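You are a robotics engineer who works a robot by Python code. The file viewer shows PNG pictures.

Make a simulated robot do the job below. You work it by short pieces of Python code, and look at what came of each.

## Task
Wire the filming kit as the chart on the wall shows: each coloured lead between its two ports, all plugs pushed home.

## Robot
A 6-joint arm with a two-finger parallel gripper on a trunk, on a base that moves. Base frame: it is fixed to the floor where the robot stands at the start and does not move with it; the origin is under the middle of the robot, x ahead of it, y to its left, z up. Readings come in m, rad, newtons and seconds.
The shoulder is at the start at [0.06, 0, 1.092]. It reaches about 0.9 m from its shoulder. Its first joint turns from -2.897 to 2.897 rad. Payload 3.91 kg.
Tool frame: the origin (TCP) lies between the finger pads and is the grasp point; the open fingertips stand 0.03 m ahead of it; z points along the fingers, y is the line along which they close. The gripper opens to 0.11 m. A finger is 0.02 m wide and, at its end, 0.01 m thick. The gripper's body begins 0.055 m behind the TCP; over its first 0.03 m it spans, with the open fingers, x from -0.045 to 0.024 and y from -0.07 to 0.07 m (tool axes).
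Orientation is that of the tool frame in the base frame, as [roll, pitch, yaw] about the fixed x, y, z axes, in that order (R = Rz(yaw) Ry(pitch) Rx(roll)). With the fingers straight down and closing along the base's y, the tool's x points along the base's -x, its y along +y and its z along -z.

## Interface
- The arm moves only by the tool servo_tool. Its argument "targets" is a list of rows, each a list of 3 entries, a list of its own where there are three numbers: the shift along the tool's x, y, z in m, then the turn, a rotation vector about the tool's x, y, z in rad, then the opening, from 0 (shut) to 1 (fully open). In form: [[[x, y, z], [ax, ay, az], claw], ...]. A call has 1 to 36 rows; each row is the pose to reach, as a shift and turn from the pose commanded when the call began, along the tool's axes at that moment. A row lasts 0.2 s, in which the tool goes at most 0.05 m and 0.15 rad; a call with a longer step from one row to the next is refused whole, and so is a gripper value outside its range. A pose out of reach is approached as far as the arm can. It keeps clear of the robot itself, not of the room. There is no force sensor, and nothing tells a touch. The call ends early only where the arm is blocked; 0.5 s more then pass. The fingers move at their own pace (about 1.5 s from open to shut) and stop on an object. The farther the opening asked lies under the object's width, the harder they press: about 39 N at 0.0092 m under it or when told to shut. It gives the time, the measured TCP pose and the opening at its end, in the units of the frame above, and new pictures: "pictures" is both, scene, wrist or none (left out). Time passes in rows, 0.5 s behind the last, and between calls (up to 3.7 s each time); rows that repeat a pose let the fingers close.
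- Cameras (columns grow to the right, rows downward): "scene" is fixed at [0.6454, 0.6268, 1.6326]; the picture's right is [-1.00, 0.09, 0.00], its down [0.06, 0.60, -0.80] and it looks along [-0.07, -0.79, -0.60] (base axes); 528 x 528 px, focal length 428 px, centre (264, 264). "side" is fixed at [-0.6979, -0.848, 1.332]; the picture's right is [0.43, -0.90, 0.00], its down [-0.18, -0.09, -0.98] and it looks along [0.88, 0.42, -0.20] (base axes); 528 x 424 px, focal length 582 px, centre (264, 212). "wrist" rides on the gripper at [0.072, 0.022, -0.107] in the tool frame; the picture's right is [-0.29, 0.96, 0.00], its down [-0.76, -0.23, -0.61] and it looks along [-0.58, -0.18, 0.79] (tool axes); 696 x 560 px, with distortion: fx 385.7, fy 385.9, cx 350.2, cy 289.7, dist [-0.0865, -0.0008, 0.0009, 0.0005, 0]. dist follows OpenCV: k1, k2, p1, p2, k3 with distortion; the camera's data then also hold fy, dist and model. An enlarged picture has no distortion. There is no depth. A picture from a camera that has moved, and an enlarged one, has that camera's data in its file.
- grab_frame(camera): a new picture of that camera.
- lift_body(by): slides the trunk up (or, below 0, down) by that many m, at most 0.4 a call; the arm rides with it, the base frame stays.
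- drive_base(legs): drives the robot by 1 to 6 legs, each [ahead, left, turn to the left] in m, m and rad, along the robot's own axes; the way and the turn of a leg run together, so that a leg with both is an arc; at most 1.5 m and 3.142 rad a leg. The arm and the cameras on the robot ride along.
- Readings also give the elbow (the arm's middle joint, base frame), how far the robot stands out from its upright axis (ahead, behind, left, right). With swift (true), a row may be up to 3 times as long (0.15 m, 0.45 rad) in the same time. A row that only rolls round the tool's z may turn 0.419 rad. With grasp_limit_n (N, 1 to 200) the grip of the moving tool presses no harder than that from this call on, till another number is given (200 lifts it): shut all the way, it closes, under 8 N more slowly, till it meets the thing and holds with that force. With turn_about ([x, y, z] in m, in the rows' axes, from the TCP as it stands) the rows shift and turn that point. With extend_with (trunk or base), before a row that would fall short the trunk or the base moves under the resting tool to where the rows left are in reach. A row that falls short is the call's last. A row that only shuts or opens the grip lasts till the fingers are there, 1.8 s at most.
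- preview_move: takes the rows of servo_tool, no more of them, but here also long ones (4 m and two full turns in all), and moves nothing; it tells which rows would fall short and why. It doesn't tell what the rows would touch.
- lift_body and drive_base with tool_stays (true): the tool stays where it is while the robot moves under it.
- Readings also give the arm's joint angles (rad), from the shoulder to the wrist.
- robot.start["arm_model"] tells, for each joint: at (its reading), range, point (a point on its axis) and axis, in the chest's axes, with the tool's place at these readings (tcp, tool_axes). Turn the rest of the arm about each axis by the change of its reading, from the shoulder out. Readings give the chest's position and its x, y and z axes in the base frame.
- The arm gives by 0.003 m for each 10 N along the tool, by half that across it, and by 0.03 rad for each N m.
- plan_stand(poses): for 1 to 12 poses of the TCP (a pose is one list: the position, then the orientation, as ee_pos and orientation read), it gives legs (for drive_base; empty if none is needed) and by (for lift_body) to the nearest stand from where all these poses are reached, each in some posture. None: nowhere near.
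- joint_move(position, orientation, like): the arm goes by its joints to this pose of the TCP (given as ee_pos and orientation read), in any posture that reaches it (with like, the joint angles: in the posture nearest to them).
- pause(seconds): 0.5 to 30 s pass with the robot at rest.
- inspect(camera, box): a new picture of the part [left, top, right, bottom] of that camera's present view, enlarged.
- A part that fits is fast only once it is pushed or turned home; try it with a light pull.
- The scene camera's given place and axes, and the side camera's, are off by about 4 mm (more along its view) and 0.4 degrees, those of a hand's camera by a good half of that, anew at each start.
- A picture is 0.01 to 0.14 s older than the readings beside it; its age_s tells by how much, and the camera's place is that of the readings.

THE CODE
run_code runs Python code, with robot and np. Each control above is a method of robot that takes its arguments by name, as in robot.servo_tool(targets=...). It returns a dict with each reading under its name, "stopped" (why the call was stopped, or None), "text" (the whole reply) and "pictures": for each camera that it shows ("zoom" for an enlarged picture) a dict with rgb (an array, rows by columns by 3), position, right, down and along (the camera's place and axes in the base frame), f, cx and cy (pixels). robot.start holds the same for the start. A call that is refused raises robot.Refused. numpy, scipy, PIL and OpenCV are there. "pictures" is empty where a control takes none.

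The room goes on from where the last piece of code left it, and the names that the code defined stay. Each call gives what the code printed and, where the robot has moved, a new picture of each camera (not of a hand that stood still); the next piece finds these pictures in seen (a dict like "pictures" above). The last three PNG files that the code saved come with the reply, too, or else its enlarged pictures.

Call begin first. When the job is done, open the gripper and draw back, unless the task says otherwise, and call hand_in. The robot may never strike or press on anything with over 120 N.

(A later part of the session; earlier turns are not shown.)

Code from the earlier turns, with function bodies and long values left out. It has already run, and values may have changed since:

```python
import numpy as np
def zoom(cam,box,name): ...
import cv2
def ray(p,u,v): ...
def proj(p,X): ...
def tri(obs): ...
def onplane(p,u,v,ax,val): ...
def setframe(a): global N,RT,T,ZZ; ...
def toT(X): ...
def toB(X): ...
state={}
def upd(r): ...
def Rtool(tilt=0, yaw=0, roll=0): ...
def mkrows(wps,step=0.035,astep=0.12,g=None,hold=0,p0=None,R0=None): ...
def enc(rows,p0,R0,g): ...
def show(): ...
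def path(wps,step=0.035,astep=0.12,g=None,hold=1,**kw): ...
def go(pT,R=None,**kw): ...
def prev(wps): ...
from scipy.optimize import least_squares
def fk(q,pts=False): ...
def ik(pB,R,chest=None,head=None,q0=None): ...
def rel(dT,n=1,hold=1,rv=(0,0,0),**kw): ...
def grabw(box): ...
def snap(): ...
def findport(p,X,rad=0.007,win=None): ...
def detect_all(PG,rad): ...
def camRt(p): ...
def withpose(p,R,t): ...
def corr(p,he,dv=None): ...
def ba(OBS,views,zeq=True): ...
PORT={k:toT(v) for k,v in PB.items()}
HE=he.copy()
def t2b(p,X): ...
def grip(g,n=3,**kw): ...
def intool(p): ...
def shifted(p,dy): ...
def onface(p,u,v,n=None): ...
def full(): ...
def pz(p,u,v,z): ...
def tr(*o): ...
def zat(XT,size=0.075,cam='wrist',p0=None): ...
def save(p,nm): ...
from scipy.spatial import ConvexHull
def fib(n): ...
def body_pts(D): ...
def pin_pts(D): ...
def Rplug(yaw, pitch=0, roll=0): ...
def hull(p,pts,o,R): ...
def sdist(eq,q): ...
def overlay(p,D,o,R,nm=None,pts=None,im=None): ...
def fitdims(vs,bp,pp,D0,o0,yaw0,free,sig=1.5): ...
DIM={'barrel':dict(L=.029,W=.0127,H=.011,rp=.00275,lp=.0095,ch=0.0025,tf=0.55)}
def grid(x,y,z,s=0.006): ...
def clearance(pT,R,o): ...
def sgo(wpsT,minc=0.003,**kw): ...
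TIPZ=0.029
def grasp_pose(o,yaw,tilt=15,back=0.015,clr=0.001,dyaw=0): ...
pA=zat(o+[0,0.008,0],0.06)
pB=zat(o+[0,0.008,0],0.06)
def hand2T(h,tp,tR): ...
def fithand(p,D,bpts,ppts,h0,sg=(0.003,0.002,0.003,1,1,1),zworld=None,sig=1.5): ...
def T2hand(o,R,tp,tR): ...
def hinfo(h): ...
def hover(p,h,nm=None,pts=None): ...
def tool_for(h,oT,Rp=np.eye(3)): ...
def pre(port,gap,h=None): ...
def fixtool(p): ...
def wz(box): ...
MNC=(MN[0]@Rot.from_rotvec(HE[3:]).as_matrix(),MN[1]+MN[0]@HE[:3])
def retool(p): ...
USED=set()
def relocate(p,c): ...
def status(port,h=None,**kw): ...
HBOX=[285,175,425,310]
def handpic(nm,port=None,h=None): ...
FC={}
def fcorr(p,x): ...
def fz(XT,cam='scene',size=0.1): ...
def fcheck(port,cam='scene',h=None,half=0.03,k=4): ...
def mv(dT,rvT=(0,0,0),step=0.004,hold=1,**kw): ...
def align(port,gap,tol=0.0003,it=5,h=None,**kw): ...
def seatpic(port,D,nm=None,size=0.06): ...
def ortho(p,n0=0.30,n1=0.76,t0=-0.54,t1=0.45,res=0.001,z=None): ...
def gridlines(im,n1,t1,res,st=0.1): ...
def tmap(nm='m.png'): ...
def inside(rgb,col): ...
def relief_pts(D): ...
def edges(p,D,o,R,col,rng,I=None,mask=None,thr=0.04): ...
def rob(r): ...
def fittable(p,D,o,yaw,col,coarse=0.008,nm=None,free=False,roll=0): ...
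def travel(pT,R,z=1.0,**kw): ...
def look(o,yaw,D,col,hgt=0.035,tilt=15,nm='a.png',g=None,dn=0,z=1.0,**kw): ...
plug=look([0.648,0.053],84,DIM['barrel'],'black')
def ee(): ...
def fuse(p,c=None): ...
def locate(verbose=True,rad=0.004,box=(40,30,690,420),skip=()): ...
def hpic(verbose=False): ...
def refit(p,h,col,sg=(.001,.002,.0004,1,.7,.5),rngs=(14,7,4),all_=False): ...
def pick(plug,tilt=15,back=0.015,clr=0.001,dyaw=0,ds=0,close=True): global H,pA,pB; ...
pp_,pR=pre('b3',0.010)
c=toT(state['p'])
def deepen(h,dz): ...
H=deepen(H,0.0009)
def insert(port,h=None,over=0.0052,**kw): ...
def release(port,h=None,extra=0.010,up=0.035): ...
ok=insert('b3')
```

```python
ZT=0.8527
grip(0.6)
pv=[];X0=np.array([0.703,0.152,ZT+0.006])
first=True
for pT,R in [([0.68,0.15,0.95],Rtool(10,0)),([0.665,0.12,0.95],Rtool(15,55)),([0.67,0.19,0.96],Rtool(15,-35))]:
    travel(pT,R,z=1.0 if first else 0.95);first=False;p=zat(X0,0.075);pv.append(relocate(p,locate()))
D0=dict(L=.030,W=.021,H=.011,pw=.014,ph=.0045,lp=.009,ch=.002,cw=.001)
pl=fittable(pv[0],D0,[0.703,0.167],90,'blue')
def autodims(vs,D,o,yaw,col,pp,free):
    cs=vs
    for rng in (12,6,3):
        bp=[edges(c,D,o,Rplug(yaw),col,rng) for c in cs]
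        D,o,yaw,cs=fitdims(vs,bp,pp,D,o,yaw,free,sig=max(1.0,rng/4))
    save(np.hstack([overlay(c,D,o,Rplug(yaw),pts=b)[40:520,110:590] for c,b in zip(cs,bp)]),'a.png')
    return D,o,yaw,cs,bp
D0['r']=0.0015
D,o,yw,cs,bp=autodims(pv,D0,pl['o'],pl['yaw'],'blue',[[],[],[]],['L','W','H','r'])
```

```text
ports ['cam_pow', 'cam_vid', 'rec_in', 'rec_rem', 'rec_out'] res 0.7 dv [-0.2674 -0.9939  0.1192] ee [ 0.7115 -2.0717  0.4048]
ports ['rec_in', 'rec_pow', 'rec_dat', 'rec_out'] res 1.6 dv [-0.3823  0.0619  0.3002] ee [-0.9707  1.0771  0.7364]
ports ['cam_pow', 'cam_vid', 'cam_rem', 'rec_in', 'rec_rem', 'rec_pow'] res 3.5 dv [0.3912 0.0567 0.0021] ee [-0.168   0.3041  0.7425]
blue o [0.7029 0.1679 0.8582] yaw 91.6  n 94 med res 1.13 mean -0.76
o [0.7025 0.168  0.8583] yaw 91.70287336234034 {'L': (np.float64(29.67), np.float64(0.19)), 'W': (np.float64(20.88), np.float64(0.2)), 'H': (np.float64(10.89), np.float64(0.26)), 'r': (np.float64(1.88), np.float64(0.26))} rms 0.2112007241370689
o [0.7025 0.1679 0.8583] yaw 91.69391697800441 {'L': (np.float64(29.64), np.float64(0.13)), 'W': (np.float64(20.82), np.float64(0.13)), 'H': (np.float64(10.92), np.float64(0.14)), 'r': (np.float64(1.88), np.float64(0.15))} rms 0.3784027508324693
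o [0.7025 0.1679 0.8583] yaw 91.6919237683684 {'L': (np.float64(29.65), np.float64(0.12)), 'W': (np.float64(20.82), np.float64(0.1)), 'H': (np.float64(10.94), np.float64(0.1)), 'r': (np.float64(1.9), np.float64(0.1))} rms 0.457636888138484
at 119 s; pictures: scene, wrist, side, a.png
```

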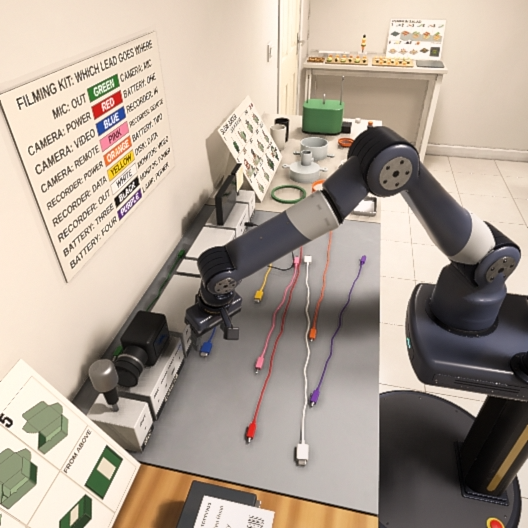

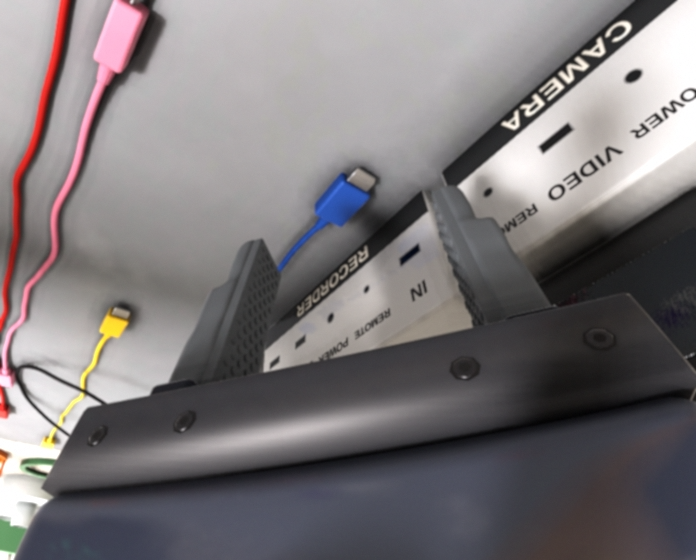

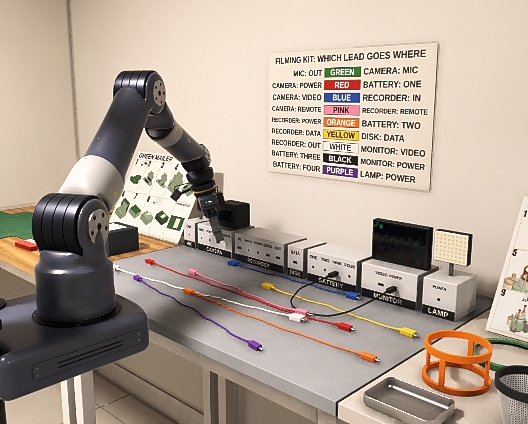

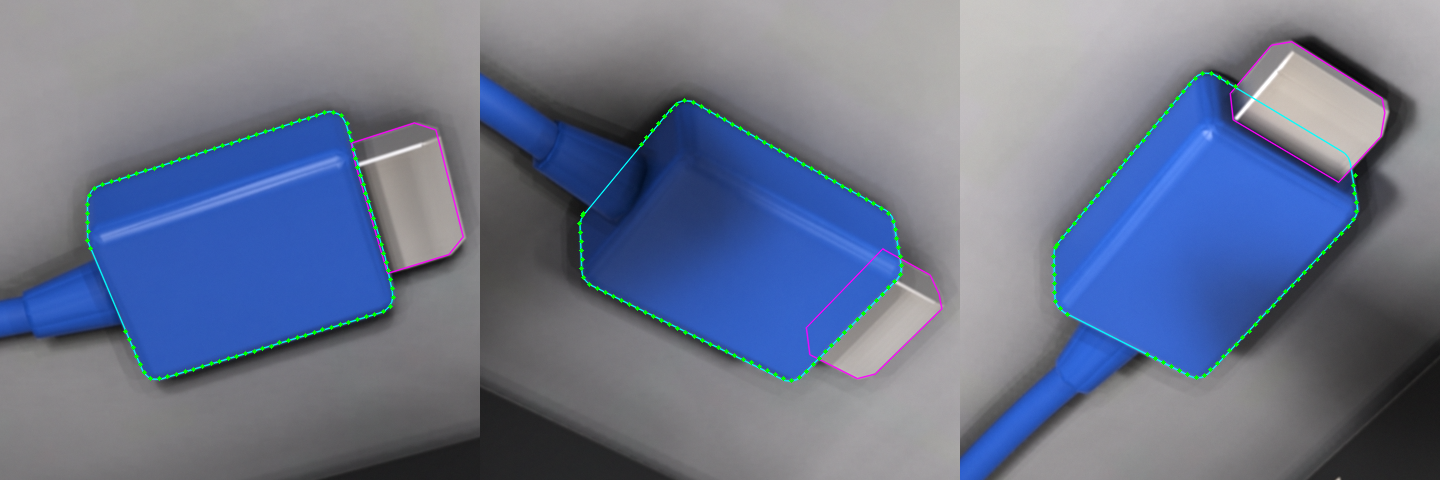

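```python
DIM['hdmi']=dict(D);DIM['hdmi'].update(cw=0.0008)
def tippose(n,t,zc,tilt=15,yaw=0):
    R=Rtool(tilt,yaw);return np.array([n,t,ZT+zc+0.01*np.sin(np.radians(tilt))])-toT(R[:,2])*TIPZ,R
grip(0.0,3)
a,R=tippose(0.7215,0.113,0.02,12);sgo([([0.69,0.113,0.95],R),(a,R)],hold=2);locate()
a,R=tippose(0.7215,0.113,0.001,12);sgo([(a,R)],step=0.008,hold=1);locate();print(clearance(toT(state['p']),state['R'],0))
a,R=tippose(0.665,0.113,0.001,12);sgo([(a,R)],step=0.008,hold=1)
sgo([(a+[0.008,0,0.003],R),(a+[0.008,0,0.06],R)],step=0.015,hold=1)
```

```text
ports ['cam_rem', 'rec_in', 'rec_rem', 'rec_dat', 'rec_out', 'disk'] res 1.4 dv [-0.4434  0.4634  0.2363] ee [0.2639 0.5701 0.9042]
ports ['cam_rem', 'rec_rem', 'rec_dat', 'rec_out', 'disk'] res 1.2 dv [-0.9921  0.4622  0.1148] ee [-1.1867  0.758  -0.3789]
[(-0.0001, 'fingers', 'table'), (0.008, 'fingers', 'boxes'), (0.0083, 'housing', 'boxes')]
at 127 s; pictures: scene, wrist, side, 242_zoom.png, 244_zoom.png
```

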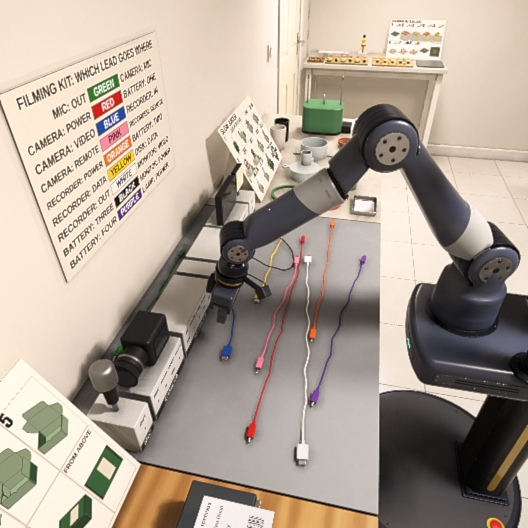

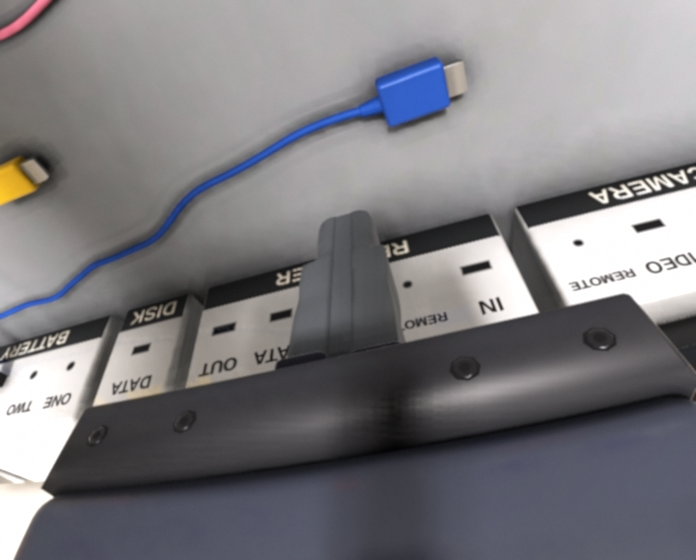

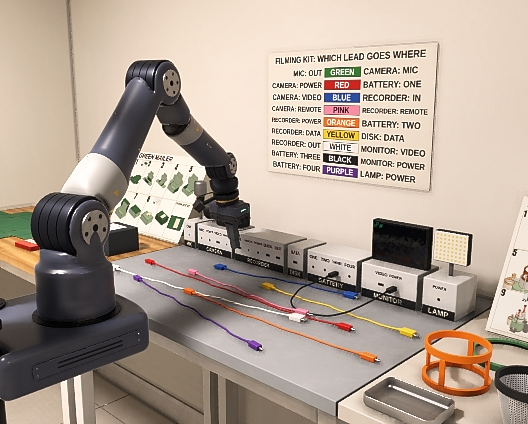

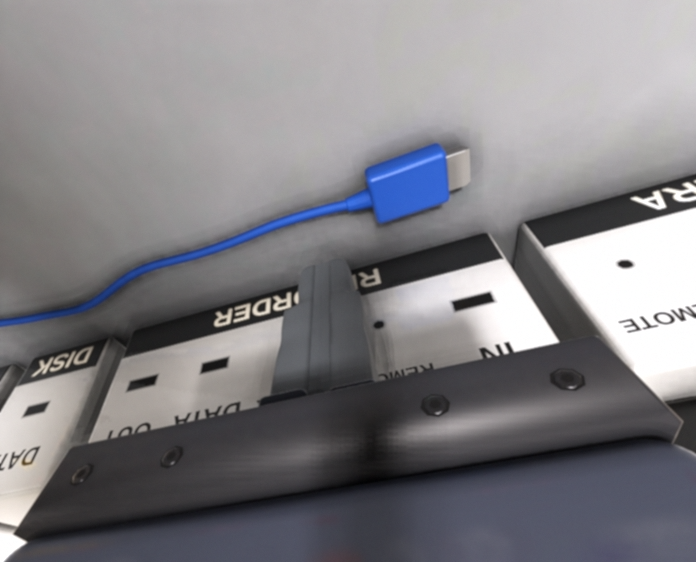

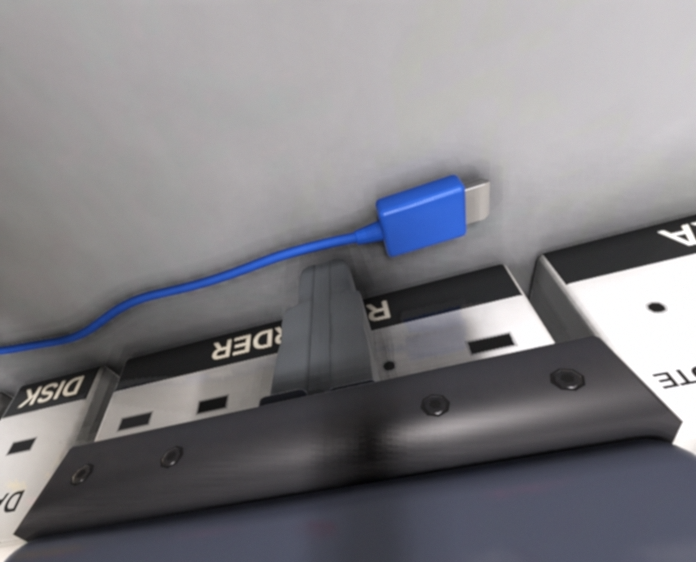

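```python
def wseen():
    return corr(fixtool(dict(seen['wrist'])),HE)
def guess(p,front,rear,h=0.011):
    a=pz(p,*front,ZT+h);b=pz(p,*rear,ZT+h);yaw=np.degrees(np.arctan2(a[1]-b[1],a[0]-b[0]));print('guess',a,yaw,np.linalg.norm(a-b));return a[:2],yaw
o,yw=guess(wseen(),(446,86),(383,106))
plug=look(o,yw,DIM['hdmi'],'blue',z=0.94,nm='b.png')
pick(plug)
```

```text
guess [0.6516 0.1687 0.8637] 90.97988052931507 0.02835465011205251
blue o [0.6511 0.1694 0.8582] yaw 93.2  n 81 med res 0.36 mean -0.11
ports ['rec_in', 'rec_rem'] res 2.6 dv [-0.928   0.8198  0.7274] ee [-1.3647  2.8236 -0.2847]
blue o [0.6509 0.1684 0.8582] yaw 93.3  n 100 med res 0.60 mean 0.54
tool-gp [ 0.0849 -0.2775 -0.0879]
hand o [-14.487    0.2386  30.7803] tilt 14.85 yaw -0.13 roll -0.13
opening 0.0198
ports ['rec_in', 'rec_rem'] res 2.6 dv [-0.9541  0.8     0.6803] ee [-1.4707  2.8192 -0.3014]
hand o [-14.4909  -0.      30.7656] tilt 14.85 yaw 0.00 roll 0.00
hand o [-13.9217  -0.1203  30.1416] tilt 14.89 yaw 0.16 roll 0.04
at 134 s; pictures: scene, wrist, side, b.png, a.png
```

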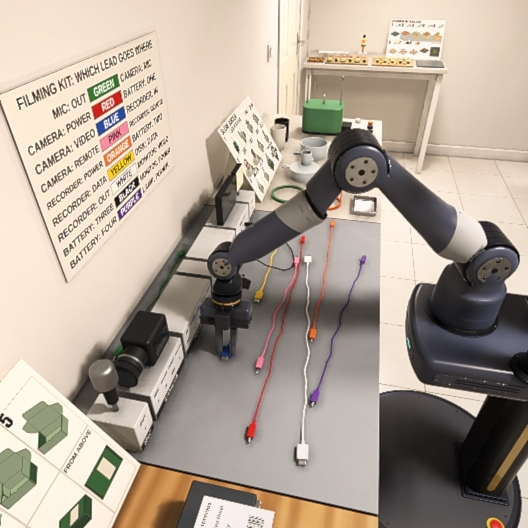

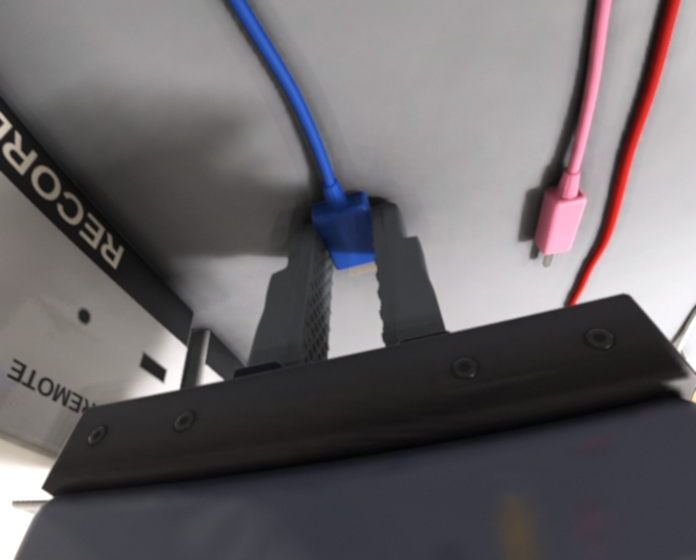

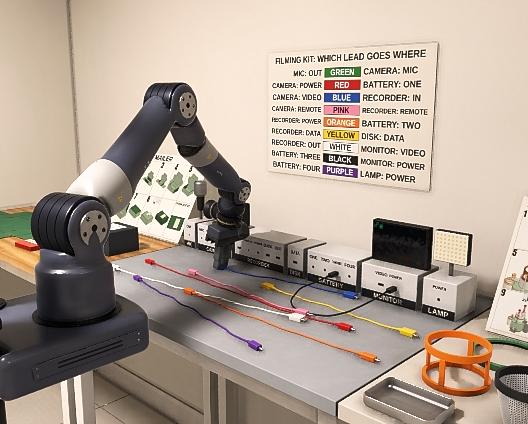

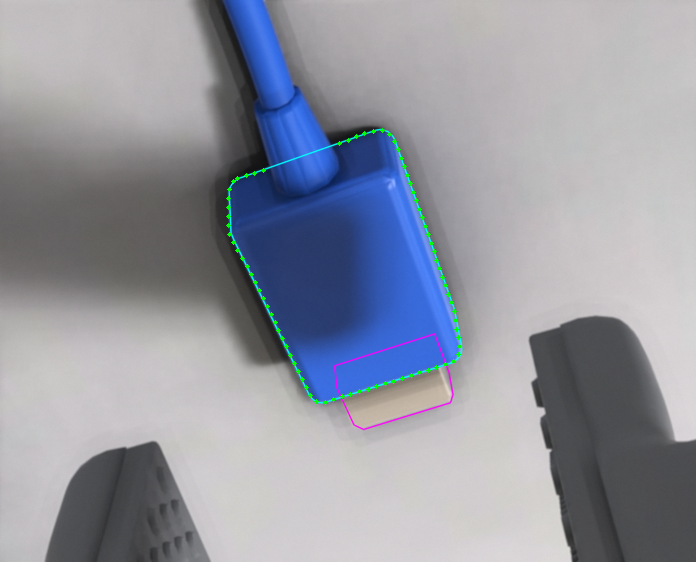

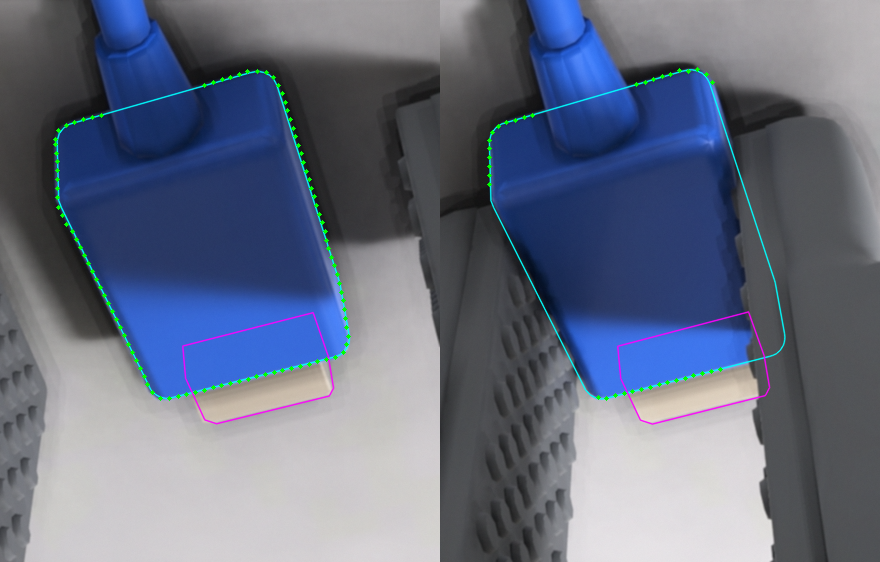

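```python
H=refit(pB,state['h0'],'blue',sg=(.001,.0005,.0001,.3,.5,.3));hinfo(H)
def slipcheck(nm='a.png',port=None):
    p=hpic();h=refit(p,H,H['col'],sg=(.001,.0005,.0002,.3,1.0,.5));print('slip (a,s,u mm; roll,pitch,yaw deg)',(h['dx'][:3]*1e3).round(2),np.degrees(h['dx'][3:]).round(2),len(h['E']))
    im=hover(p,H,pts=h['E'])
    if port:
        u,v=proj(p,toB(PORT[port]));cv2.drawMarker(im,(int(round(u)),int(round(v))),(255,255,0),cv2.MARKER_CROSS,14,1)
        f=fcheck(port);im=np.hstack([im[70:490,160:520],f])
    save(im,nm);return h
def carry(port,via,gap=0.008,lift=0.045):
    pp_,pR=pre(port,gap);c=toT(state['p'])
    sgo([(c+[0,0,lift],state['R'])]+[(np.array(p),Rtool(15,y)) for p,y in via]+[(pp_+[-0.012,0,0.012],pR),(pp_,pR)],step=0.02,astep=0.1,hold=2)
    status(port);return slipcheck(port=port)
h=carry('cam_vid',[([0.63,0.22,0.93],70),([0.655,0.27,0.93],20)])
```

```text
hand o [-14.2372  -0.278   30.6273] tilt 14.52 yaw 0.16 roll 0.03
ports ['mic_out', 'cam_mic', 'cam_pow', 'rec_in', 'rec_rem', 'rec_pow'] res 0.7 dv [-0.5649  0.4974  0.0101] ee [-1.0626  1.0759  0.0952]
tip-port (n,t,z) mm [-8.36  2.58 -0.7 ] yaw 0.08 pitch -0.17 roll -0.00 open 0.0198
slip (a,s,u mm; roll,pitch,yaw deg) [-0.04  0.21  0.05] [-0.08 -0.17  0.21] 37
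at 139 s; pictures: scene, wrist, side, a.png
```

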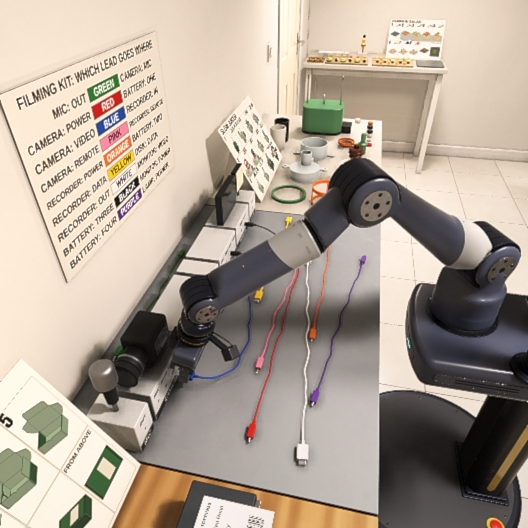

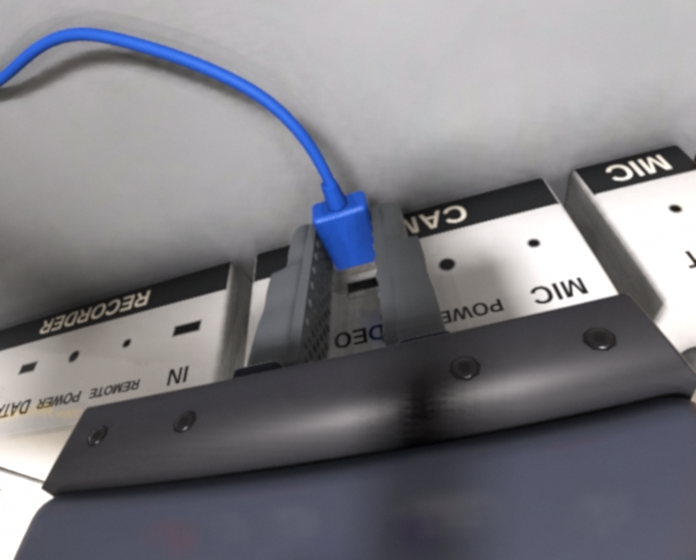

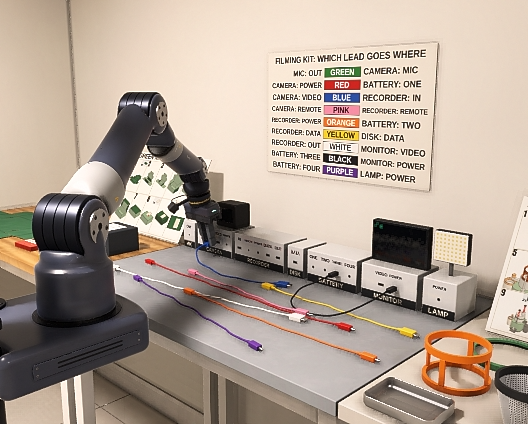

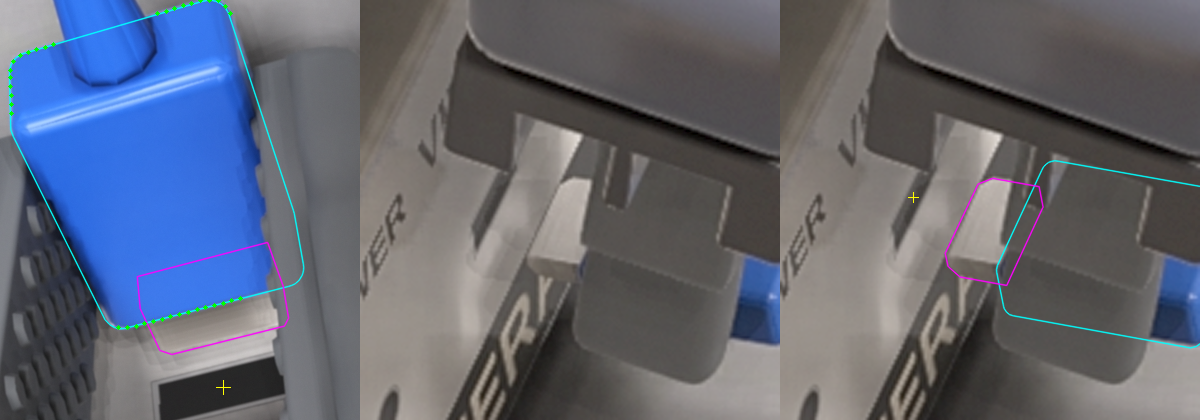

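```python
def insert(port,h=None,over=0.006,**kw):
    h=h or H;lp=h['D']['lp']
    e=align(port,0.003,tol=0.0004,it=4,**kw);cmd=e[0]
    d=0.002
    for i in range(14):
        lat=-e[1:]*(0.6 if e[0]<0.0002 else 0.0)
        mv([d,*lat],step=0.002);cmd+=d;e0=e;e,_=status(port,h,verbose=False,**kw);lag=cmd-e[0]
        if e[0]>lp-0.0012 and e[0]-e0[0]<0.0004 and lag>0.003: print('HOME, lag %.1f'%(lag*1e3));break
        if lag>over: print('STALLED, lag %.1f'%(lag*1e3));break
        d=float(np.clip(lp-e[0],0.0015,0.003)) if e[0]>0.0008 else 0.002
    state['lag']=lag
    return e[0]>lp-0.0012
def finish(port,**kw):
    ok=insert(port,**kw);p=hpic();h=refit(p,H,H['col'],sg=(.001,.0005,.0002,.3,1.0,.5));print('slip',(h['dx'][:3]*1e3).round(2),np.degrees(h['dx'][3:]).round(2))
    im=hover(p,H,pts=h['E'])
    if ok and abs(h['dx'][0])<0.0008:
        s=release(port);import os;os.remove('s.png');save(np.hstack([im[40:500,140:540],s[40:500,140:540]]),'a.png')
    else: save(im,'a.png');save(fcheck(port),'b.png')
    return ok
finish('cam_vid')
```

```text
ports ['mic_out', 'cam_mic', 'cam_pow', 'rec_in', 'rec_rem', 'rec_pow'] res 0.7 dv [-0.5656  0.4972  0.0123] ee [-1.0626  1.0759  0.0952]
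tip-port (n,t,z) mm [-8.37  2.58 -0.7 ] yaw 0.08 pitch -0.17 roll -0.00 open 0.0198
tip-port (n,t,z) mm [-3.4   0.92 -0.59] yaw 0.06 pitch -0.25 roll -0.02 open 0.0198
tip-port (n,t,z) mm [-2.92 -0.19  0.17] yaw 0.00 pitch -0.24 roll -0.08 open 0.0198
tip-port (n,t,z) mm [-0.72 -1.09 -0.02] yaw 0.06 pitch -0.14 roll -0.03 open 0.0198
tip-port (n,t,z) mm [ 1.11 -0.17 -0.34] yaw 0.03 pitch -0.27 roll -0.06 open 0.0198
tip-port (n,t,z) mm [ 2.92  0.26 -0.28] yaw 0.07 pitch -0.41 roll -0.08 open 0.0198
tip-port (n,t,z) mm [ 4.66  0.08 -0.32] yaw 0.08 pitch -0.62 roll -0.13 open 0.0198
tip-port (n,t,z) mm [ 5.77  0.02 -0.3 ] yaw 0.11 pitch -0.84 roll -0.14 open 0.0198
tip-port (n,t,z) mm [ 9.56  0.04 -0.35] yaw 0.07 pitch -0.69 roll -0.13 open 0.0198
tip-port (n,t,z) mm [ 9.58  0.02 -0.38] yaw 0.02 pitch -0.95 roll -0.13 open 0.0198
HOME, lag 5.0
slip [0.03 0.23 0.08] [-0.11 -0.54  0.17]
tip-port (n,t,z) mm [ 9.6   0.02 -0.33] yaw 0.02 pitch -0.56 roll -0.07 open 0.0198
ports ['mic_out', 'cam_mic', 'cam_pow', 'cam_rem', 'rec_in', 'rec_rem', 'rec_pow'] res 0.8 dv [-0.9979  0.2093 -0.7519] ee [-1.38    0.387  -0.6082]
at 148 s; pictures: scene, wrist, side, a.png
```

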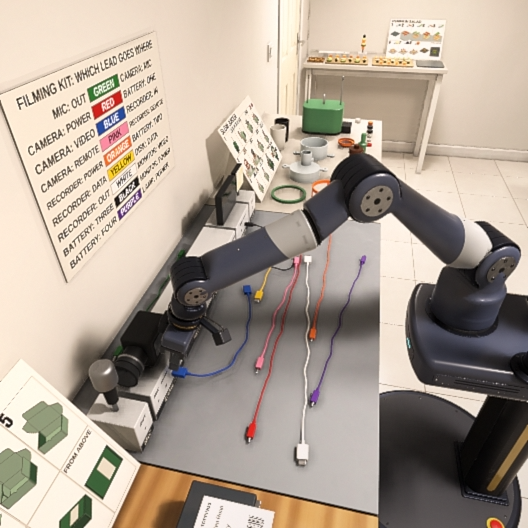

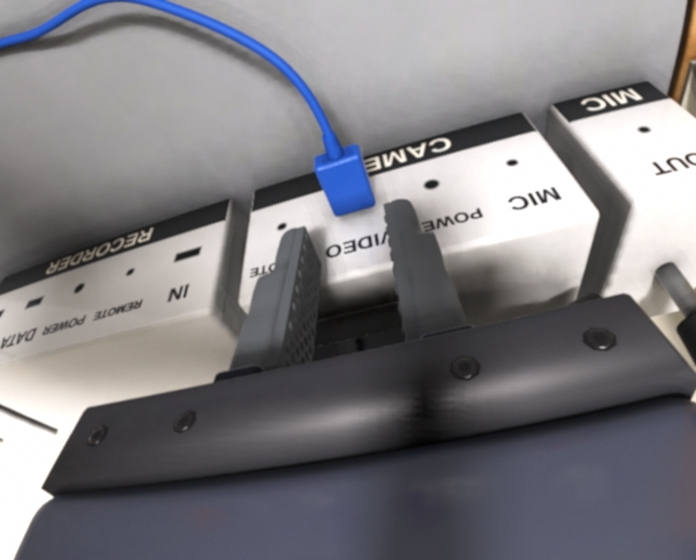

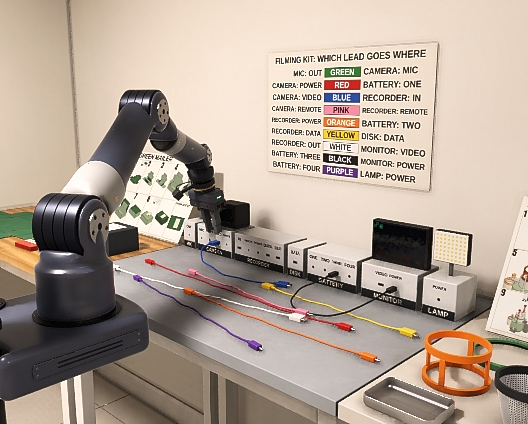

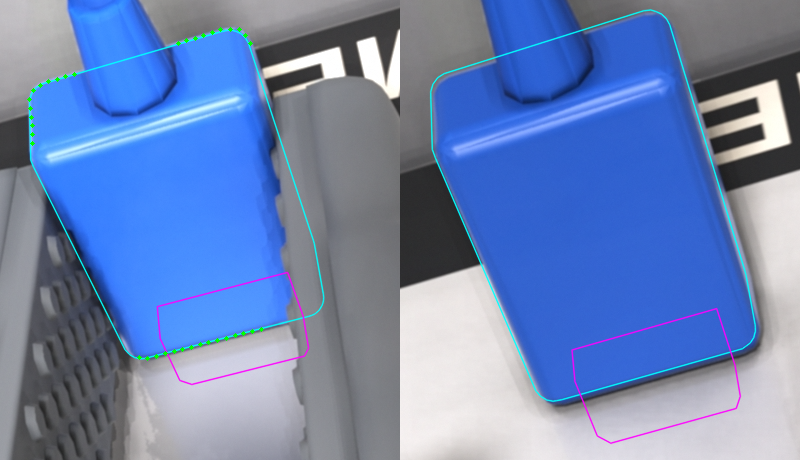

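```python
def sguess(u,v): 
    return pz(fcorr(seen['scene'],FC['scene']),u,v,ZT+0.008)
c=sguess(247,290);print(c)
def overview(n,t,yaw=0,z=1.0,size=0.16,nm='m.png',res=0.0004,tilt=0):
    """hand camera above (n,t); saves a top-down map"""
    R=Rtool(tilt,yaw);pT=np.array([n,t,z])+Rplug(yaw)[:,0]*0.035;pT[0]=min(pT[0],0.70)
    travel(pT,R,z=max(z,1.0));p=relocate(zat([n,t,ZT],size*1.25),locate(False));state['ov']=p
    im,ok=ortho(p,n-size*0.4,n+size*0.4,t-size/2,t+size/2,res,ZT+0.009);im=im.copy()
    for t_ in np.arange(np.ceil((t-size/2)/0.02)*0.02,t+size/2,0.02):
        x=int(round((t+size/2-t_)/res));cv2.putText(im,'%d'%round(t_*1000),(x-12,im.shape[0]-4),0,0.35,(0,255,255),1)
        for n_ in np.arange(np.ceil((n-size*.4)/0.02)*0.02,n+size*.4,0.02):
            y=int(round((n+size*.4-n_)/res));cv2.drawMarker(im,(x,y),(0,255,255),cv2.MARKER_CROSS,4,1);cv2.putText(im,'%d'%round(n_*1000),(1,y+4),0,0.35,(0,255,255),1)
    save(im,nm)
overview(c[0]-0.01,c[1],-60,z=0.98)
```

```text
[ 0.66   -0.0712  0.8607]
at 152 s; pictures: scene, wrist, side, m.png
```

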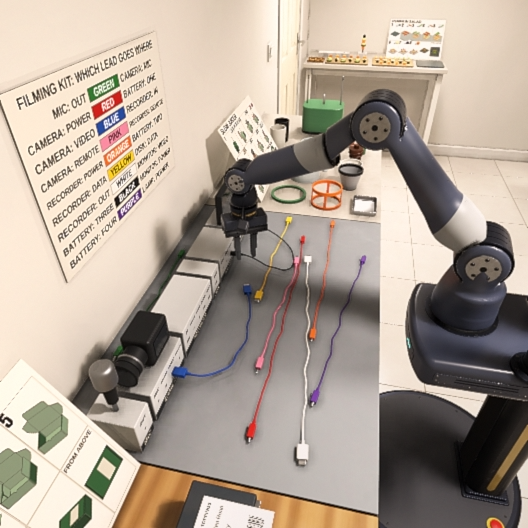

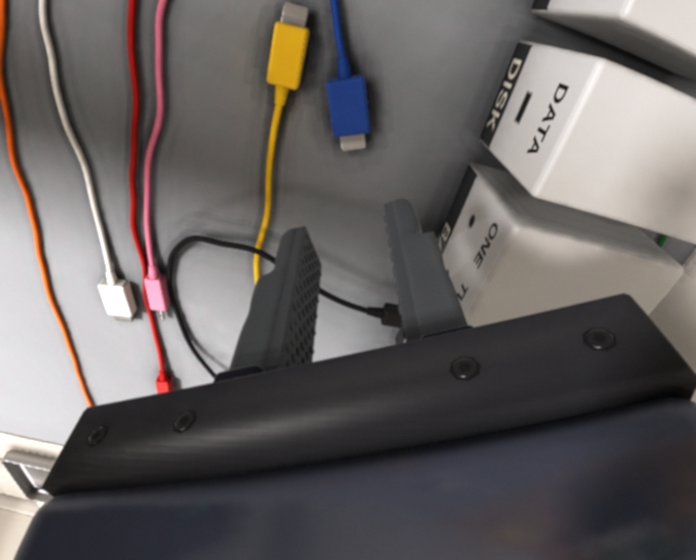

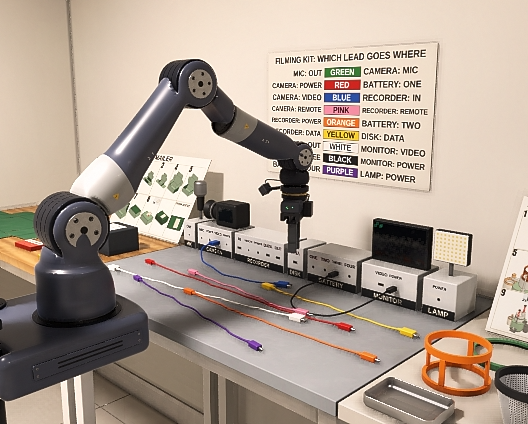

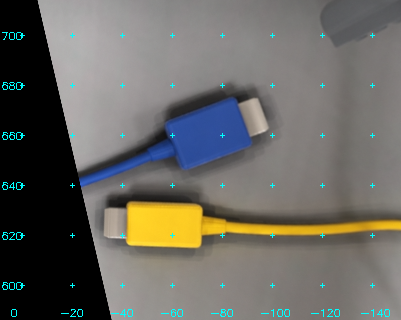

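```python
plug=look([0.6655,-0.088],-72,DIM['hdmi'],'blue',z=0.95,nm='b.png',g=0.028/0.11)
pick(plug,ds=0.001,close=False)
```

```text
blue o [ 0.6659 -0.0869  0.8582] yaw -69.3  n 81 med res 0.48 mean -0.47
ports ['disk'] res 0.1 dv [-0.047   0.3336 -0.0437] ee [-0.7126  0.3939 -0.5598]
blue o [ 0.666  -0.0884  0.8582] yaw -69.2  n 99 med res 0.59 mean 0.11
tool-gp [ 0.1127 -0.5778 -0.7839]
hand o [-15.9403  -1.2164  30.5254] tilt 15.03 yaw 0.36 roll 0.02
at 155 s; pictures: scene, wrist, side, b.png, a.png
```

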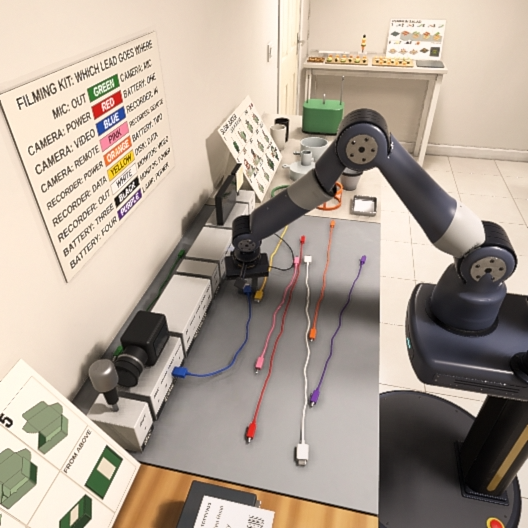

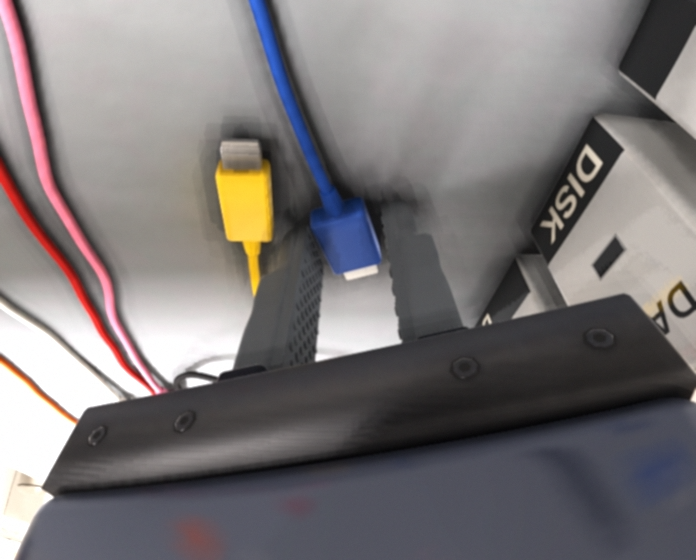

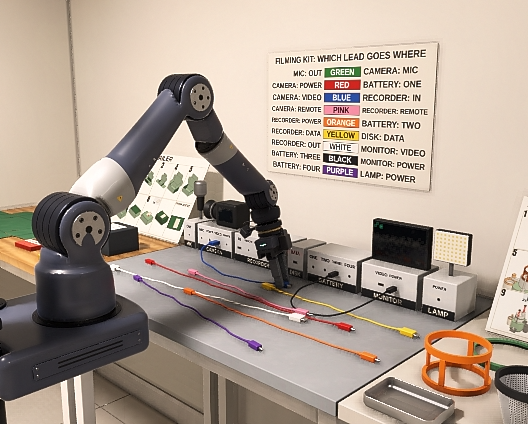

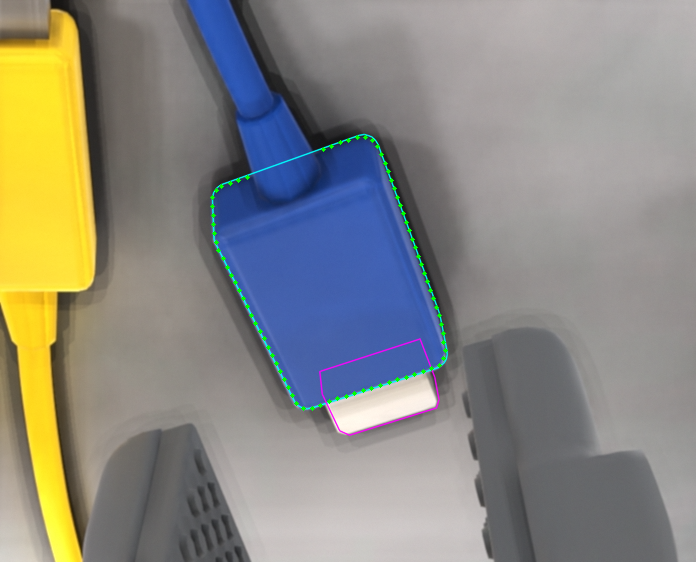

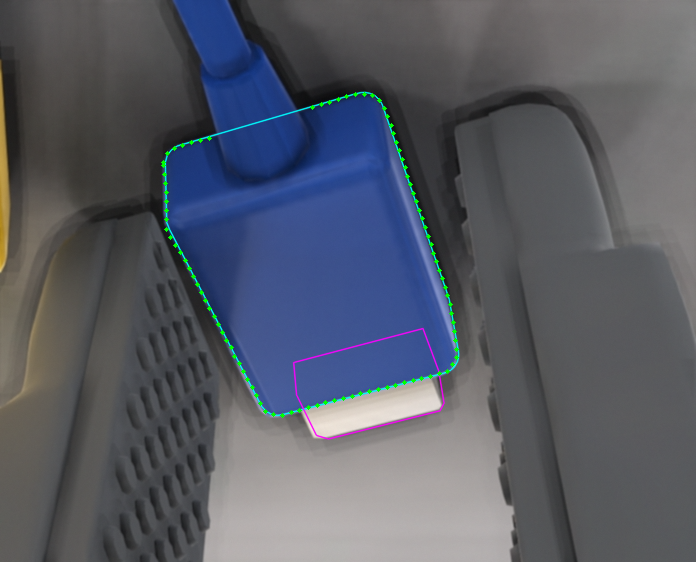

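```python
def close(col,back=0.015):
    global H,pB
    hA=state['hA'];D=hA['D']
    grip(0.0,4);print('opening',state['open']);pB=hpic()
    c=hA['o']-hA['R'][:,0]*back;c[1]=0;a=hA['R'][:,0].copy();a[1]=0;a/=np.linalg.norm(a);s_=np.array([0,1.,0])
    h=dict(o=c+a*back,R=np.stack([a,s_,np.cross(a,s_)],1),D=D);dz=pB['tp'][2]-pA['tp'][2];h['o']=h['o']-pB['tR'].T@ZZ*dz/2
    state['h0']=h;H=refit(pB,h,col,sg=(.001,.0003,.0001,.3,.3,.3));hinfo(H)
    return hover(pB,H,pts=H['E'])
def pick(plug,tilt=15,back=0.015,clr=0.001,dyaw=0,ds=0,doclose=True):
    global pA
    D,col=plug['D'],plug['col'];gp,gR=grasp_pose(plug['o'],plug['yaw'],tilt,back,clr,dyaw);gp=gp+Rplug(plug['yaw'])[:,1]*ds
    locate(False);sgo([(gp+[0,0,0.016],gR)],step=0.012,hold=1);locate(False);sgo([(gp,gR)],step=0.008,hold=2)
    pA=hpic();pl=fittable(pA,D,plug['o'],plug['yaw'],col,coarse=0.003);print('tool-gp',(toT(pA['tp'])-gp)*1e3)
    hA=T2hand(pl['o'],pl['R'],pA['tp'],pA['tR']);hA['D']=D;hinfo(hA);state['hA']=hA
    if not doclose: save(pl['im'],'b.png');return
    im=close(col,back);save(np.hstack([pl['im'][30:490,130:520],im[30:490,130:520]]),'b.png')
close('blue')
h=carry('rec_in',[([0.655,0.02,0.93],-45),([0.665,0.11,0.93],-15)])
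```

```text
opening 0.0196
hand o [-15.5493   0.0198  30.775 ] tilt 15.28 yaw 0.03 roll -0.00
ports ['cam_pow', 'cam_rem', 'rec_in', 'rec_pow', 'rec_dat', 'rec_out'] res 10.9 dv [-0.1181  0.3909  1.7452] ee [0.0439 0.8039 1.6451]
tip-port (n,t,z) mm [-8.06  0.71  0.13] yaw -0.27 pitch 0.12 roll 0.05 open 0.0196
slip (a,s,u mm; roll,pitch,yaw deg) [ 0.02  0.01 -0.02] [ 0.09 -0.1  -0.27] 35
at 160 s; pictures: scene, wrist, side, a.png
```

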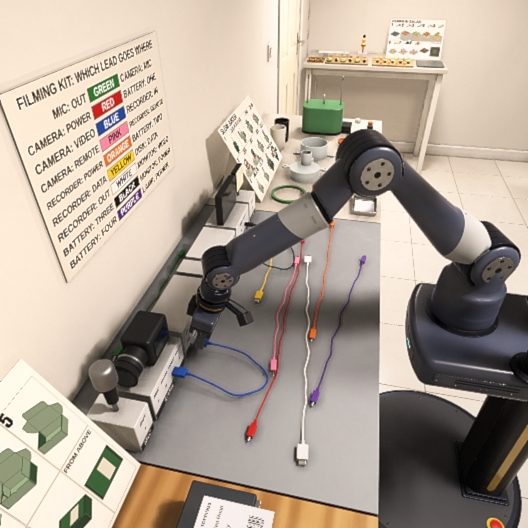

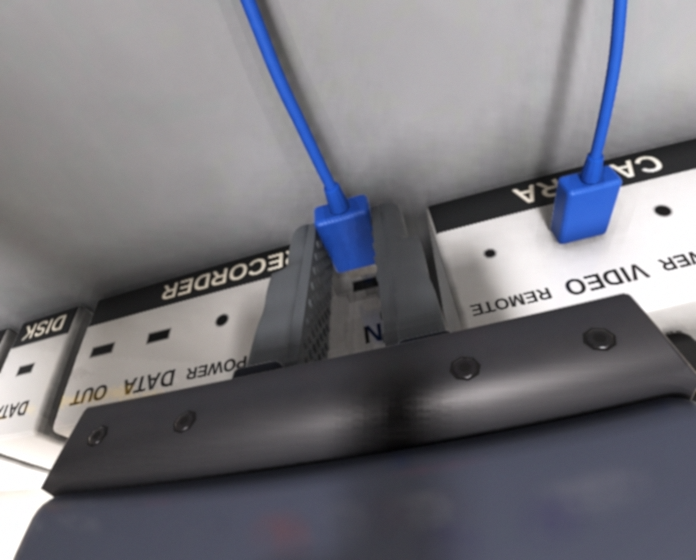

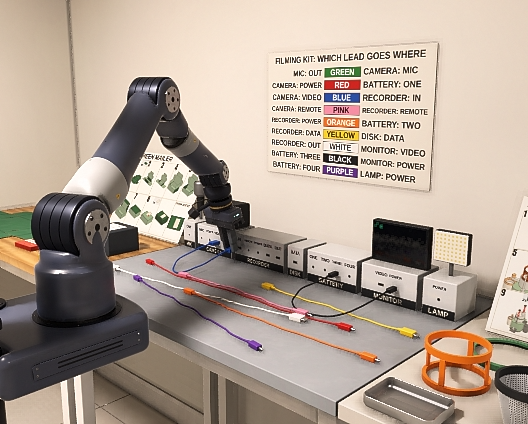

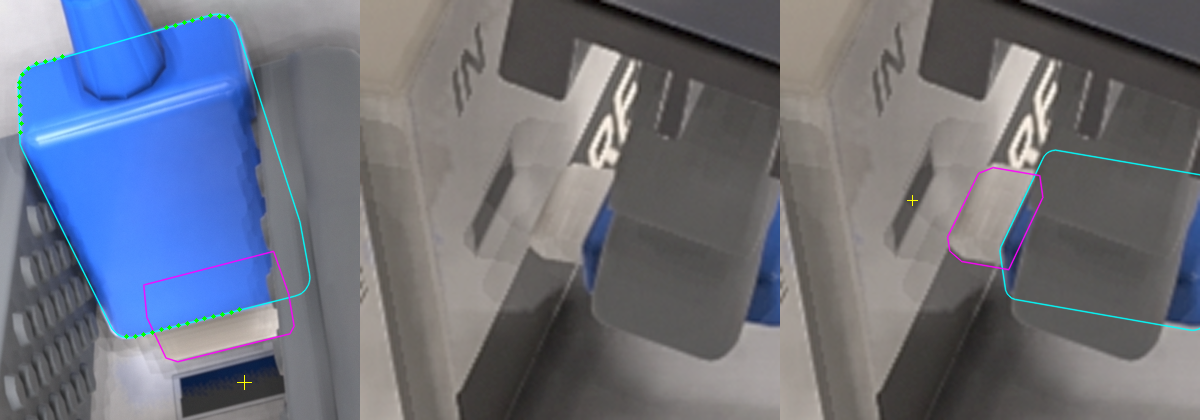

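```python
RECT={'cam_vid','rec_in','rec_dat','rec_out','disk','mon_vid'}
def locate(verbose=True,rad=0.004,box=(40,30,690,420),skip=()):
    p=wz(box);obs=[];m=(ee()-p['tp'])/2;o_=state['open']
    f=grid((-.011,.011),(o_/2-.001,o_/2+.016),(-.055,.03),0.1);eqs=[ConvexHull(proj(p,t2b(p,g))).equations for g in (f,f*[1,-1,1])]
    for k,X in PORT.items():
        if k in USED or k in skip or np.linalg.norm(toB(X)-p['tp'])>0.2: continue
        _,d=ray(p,*proj(p,toB(X)))
        if d@N<0.3: continue
        w=0.008 if k in RECT else 0.0035;uv=proj(p,np.array([toB(X+[0,s*w,0]) for s in (-1,0,1)]))
        if min(sdist(e,uv).min() for e in eqs)<0: continue
        b=findport(p,X,rad)
        if b: obs.append((k,b[0],b[1]))
    while True:
        def f(x):
            c=corr(p,np.zeros(6),x)
            r=np.ravel([(proj(c,toB(PORT[k]))-[u,v])/0.25 for k,u,v in obs])
            return np.r_[r,(x[:3]-m)/0.00045,x[3:]/0.001]
        s=least_squares(f,np.zeros(6),x_scale=1e-3,loss='soft_l1',f_scale=2)
        rr=np.abs(s.fun[:-6]).reshape(-1,2).max(1) if obs else np.zeros(0)
        if len(obs)>2 and rr.max()>2.5: obs.pop(int(rr.argmax()));continue
        break
    c=retool(corr(p,np.zeros(6),s.x));c['dv']=s.x;c['obs']=obs
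    if verbose: print('ports',[k for k,_,_ in obs],'res',rr.max().round(1) if obs else None,'dv',toT(s.x[:3])*1e3,'ee',toT(2*m)*1e3)
    state['p']=c['tp'].copy();state['R']=c['tR'].copy();state['loc']=c
    return c
import os
def finish(port,**kw):
    kw['skip']=(port,)
    ok=insert(port,**kw);p=hpic();h=refit(p,H,H['col'],sg=(.001,.0005,.0002,.3,1.0,.5));print('slip',(h['dx'][:3]*1e3).round(2),np.degrees(h['dx'][3:]).round(2))
    im=hover(p,H,pts=h['E'])
    if ok and abs(h['dx'][0])<0.0008:
        s=release(port);os.remove('s.png');save(np.hstack([im[40:500,140:540],s[40:500,140:540]]),'a.png')
    else: save(im,'a.png');save(fcheck(port),'b.png')
    return ok
finish('rec_in',over=0.0075)
```

```text
ports ['cam_pow', 'cam_rem', 'rec_pow', 'rec_dat', 'rec_out'] res 0.3 dv [-0.1277  0.2361  1.7908] ee [0.0439 0.8039 1.6451]
tip-port (n,t,z) mm [-8.07  0.59  0.17] yaw -0.24 pitch 0.12 roll 0.08 open 0.0196
tip-port (n,t,z) mm [-4.07  0.39  1.09] yaw -0.25 pitch 0.22 roll 0.08 open 0.0196
tip-port (n,t,z) mm [-3.75 -0.16 -0.11] yaw -0.22 pitch 0.15 roll 0.10 open 0.0196
tip-port (n,t,z) mm [-0.61 -0.38  0.7 ] yaw -0.22 pitch 0.04 roll 0.05 open 0.0196
tip-port (n,t,z) mm [ 0.57 -0.53 -0.02] yaw -0.19 pitch 0.06 roll 0.10 open 0.0196
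tip-port (n,t,z) mm [ 2.05 -0.26 -0.02] yaw -0.23 pitch -0.09 roll 0.08 open 0.0196
tip-port (n,t,z) mm [ 3.98  0.02 -0.01] yaw -0.18 pitch -0.20 roll 0.16 open 0.0196
tip-port (n,t,z) mm [5.05 0.02 0.  ] yaw -0.24 pitch -0.42 roll 0.11 open 0.0196
tip-port (n,t,z) mm [8.97 0.04 0.01] yaw -0.25 pitch -0.33 roll 0.12 open 0.0196
tip-port (n,t,z) mm [ 9.01  0.06 -0.03] yaw -0.20 pitch -0.61 roll 0.08 open 0.0196
HOME, lag 3.7
slip [ 0.07 -0.03  0.02] [ 0.07 -0.44 -0.36]
tip-port (n,t,z) mm [9.04 0.1  0.  ] yaw -0.14 pitch -0.15 roll 0.19 open 0.0196
ports ['cam_pow', 'cam_rem', 'rec_pow', 'rec_dat', 'rec_out'] res 0.8 dv [-0.7404  0.8331  0.0367] ee [-0.4267 -0.4022  0.202 ]
at 169 s; pictures: scene, wrist, side, a.png
```

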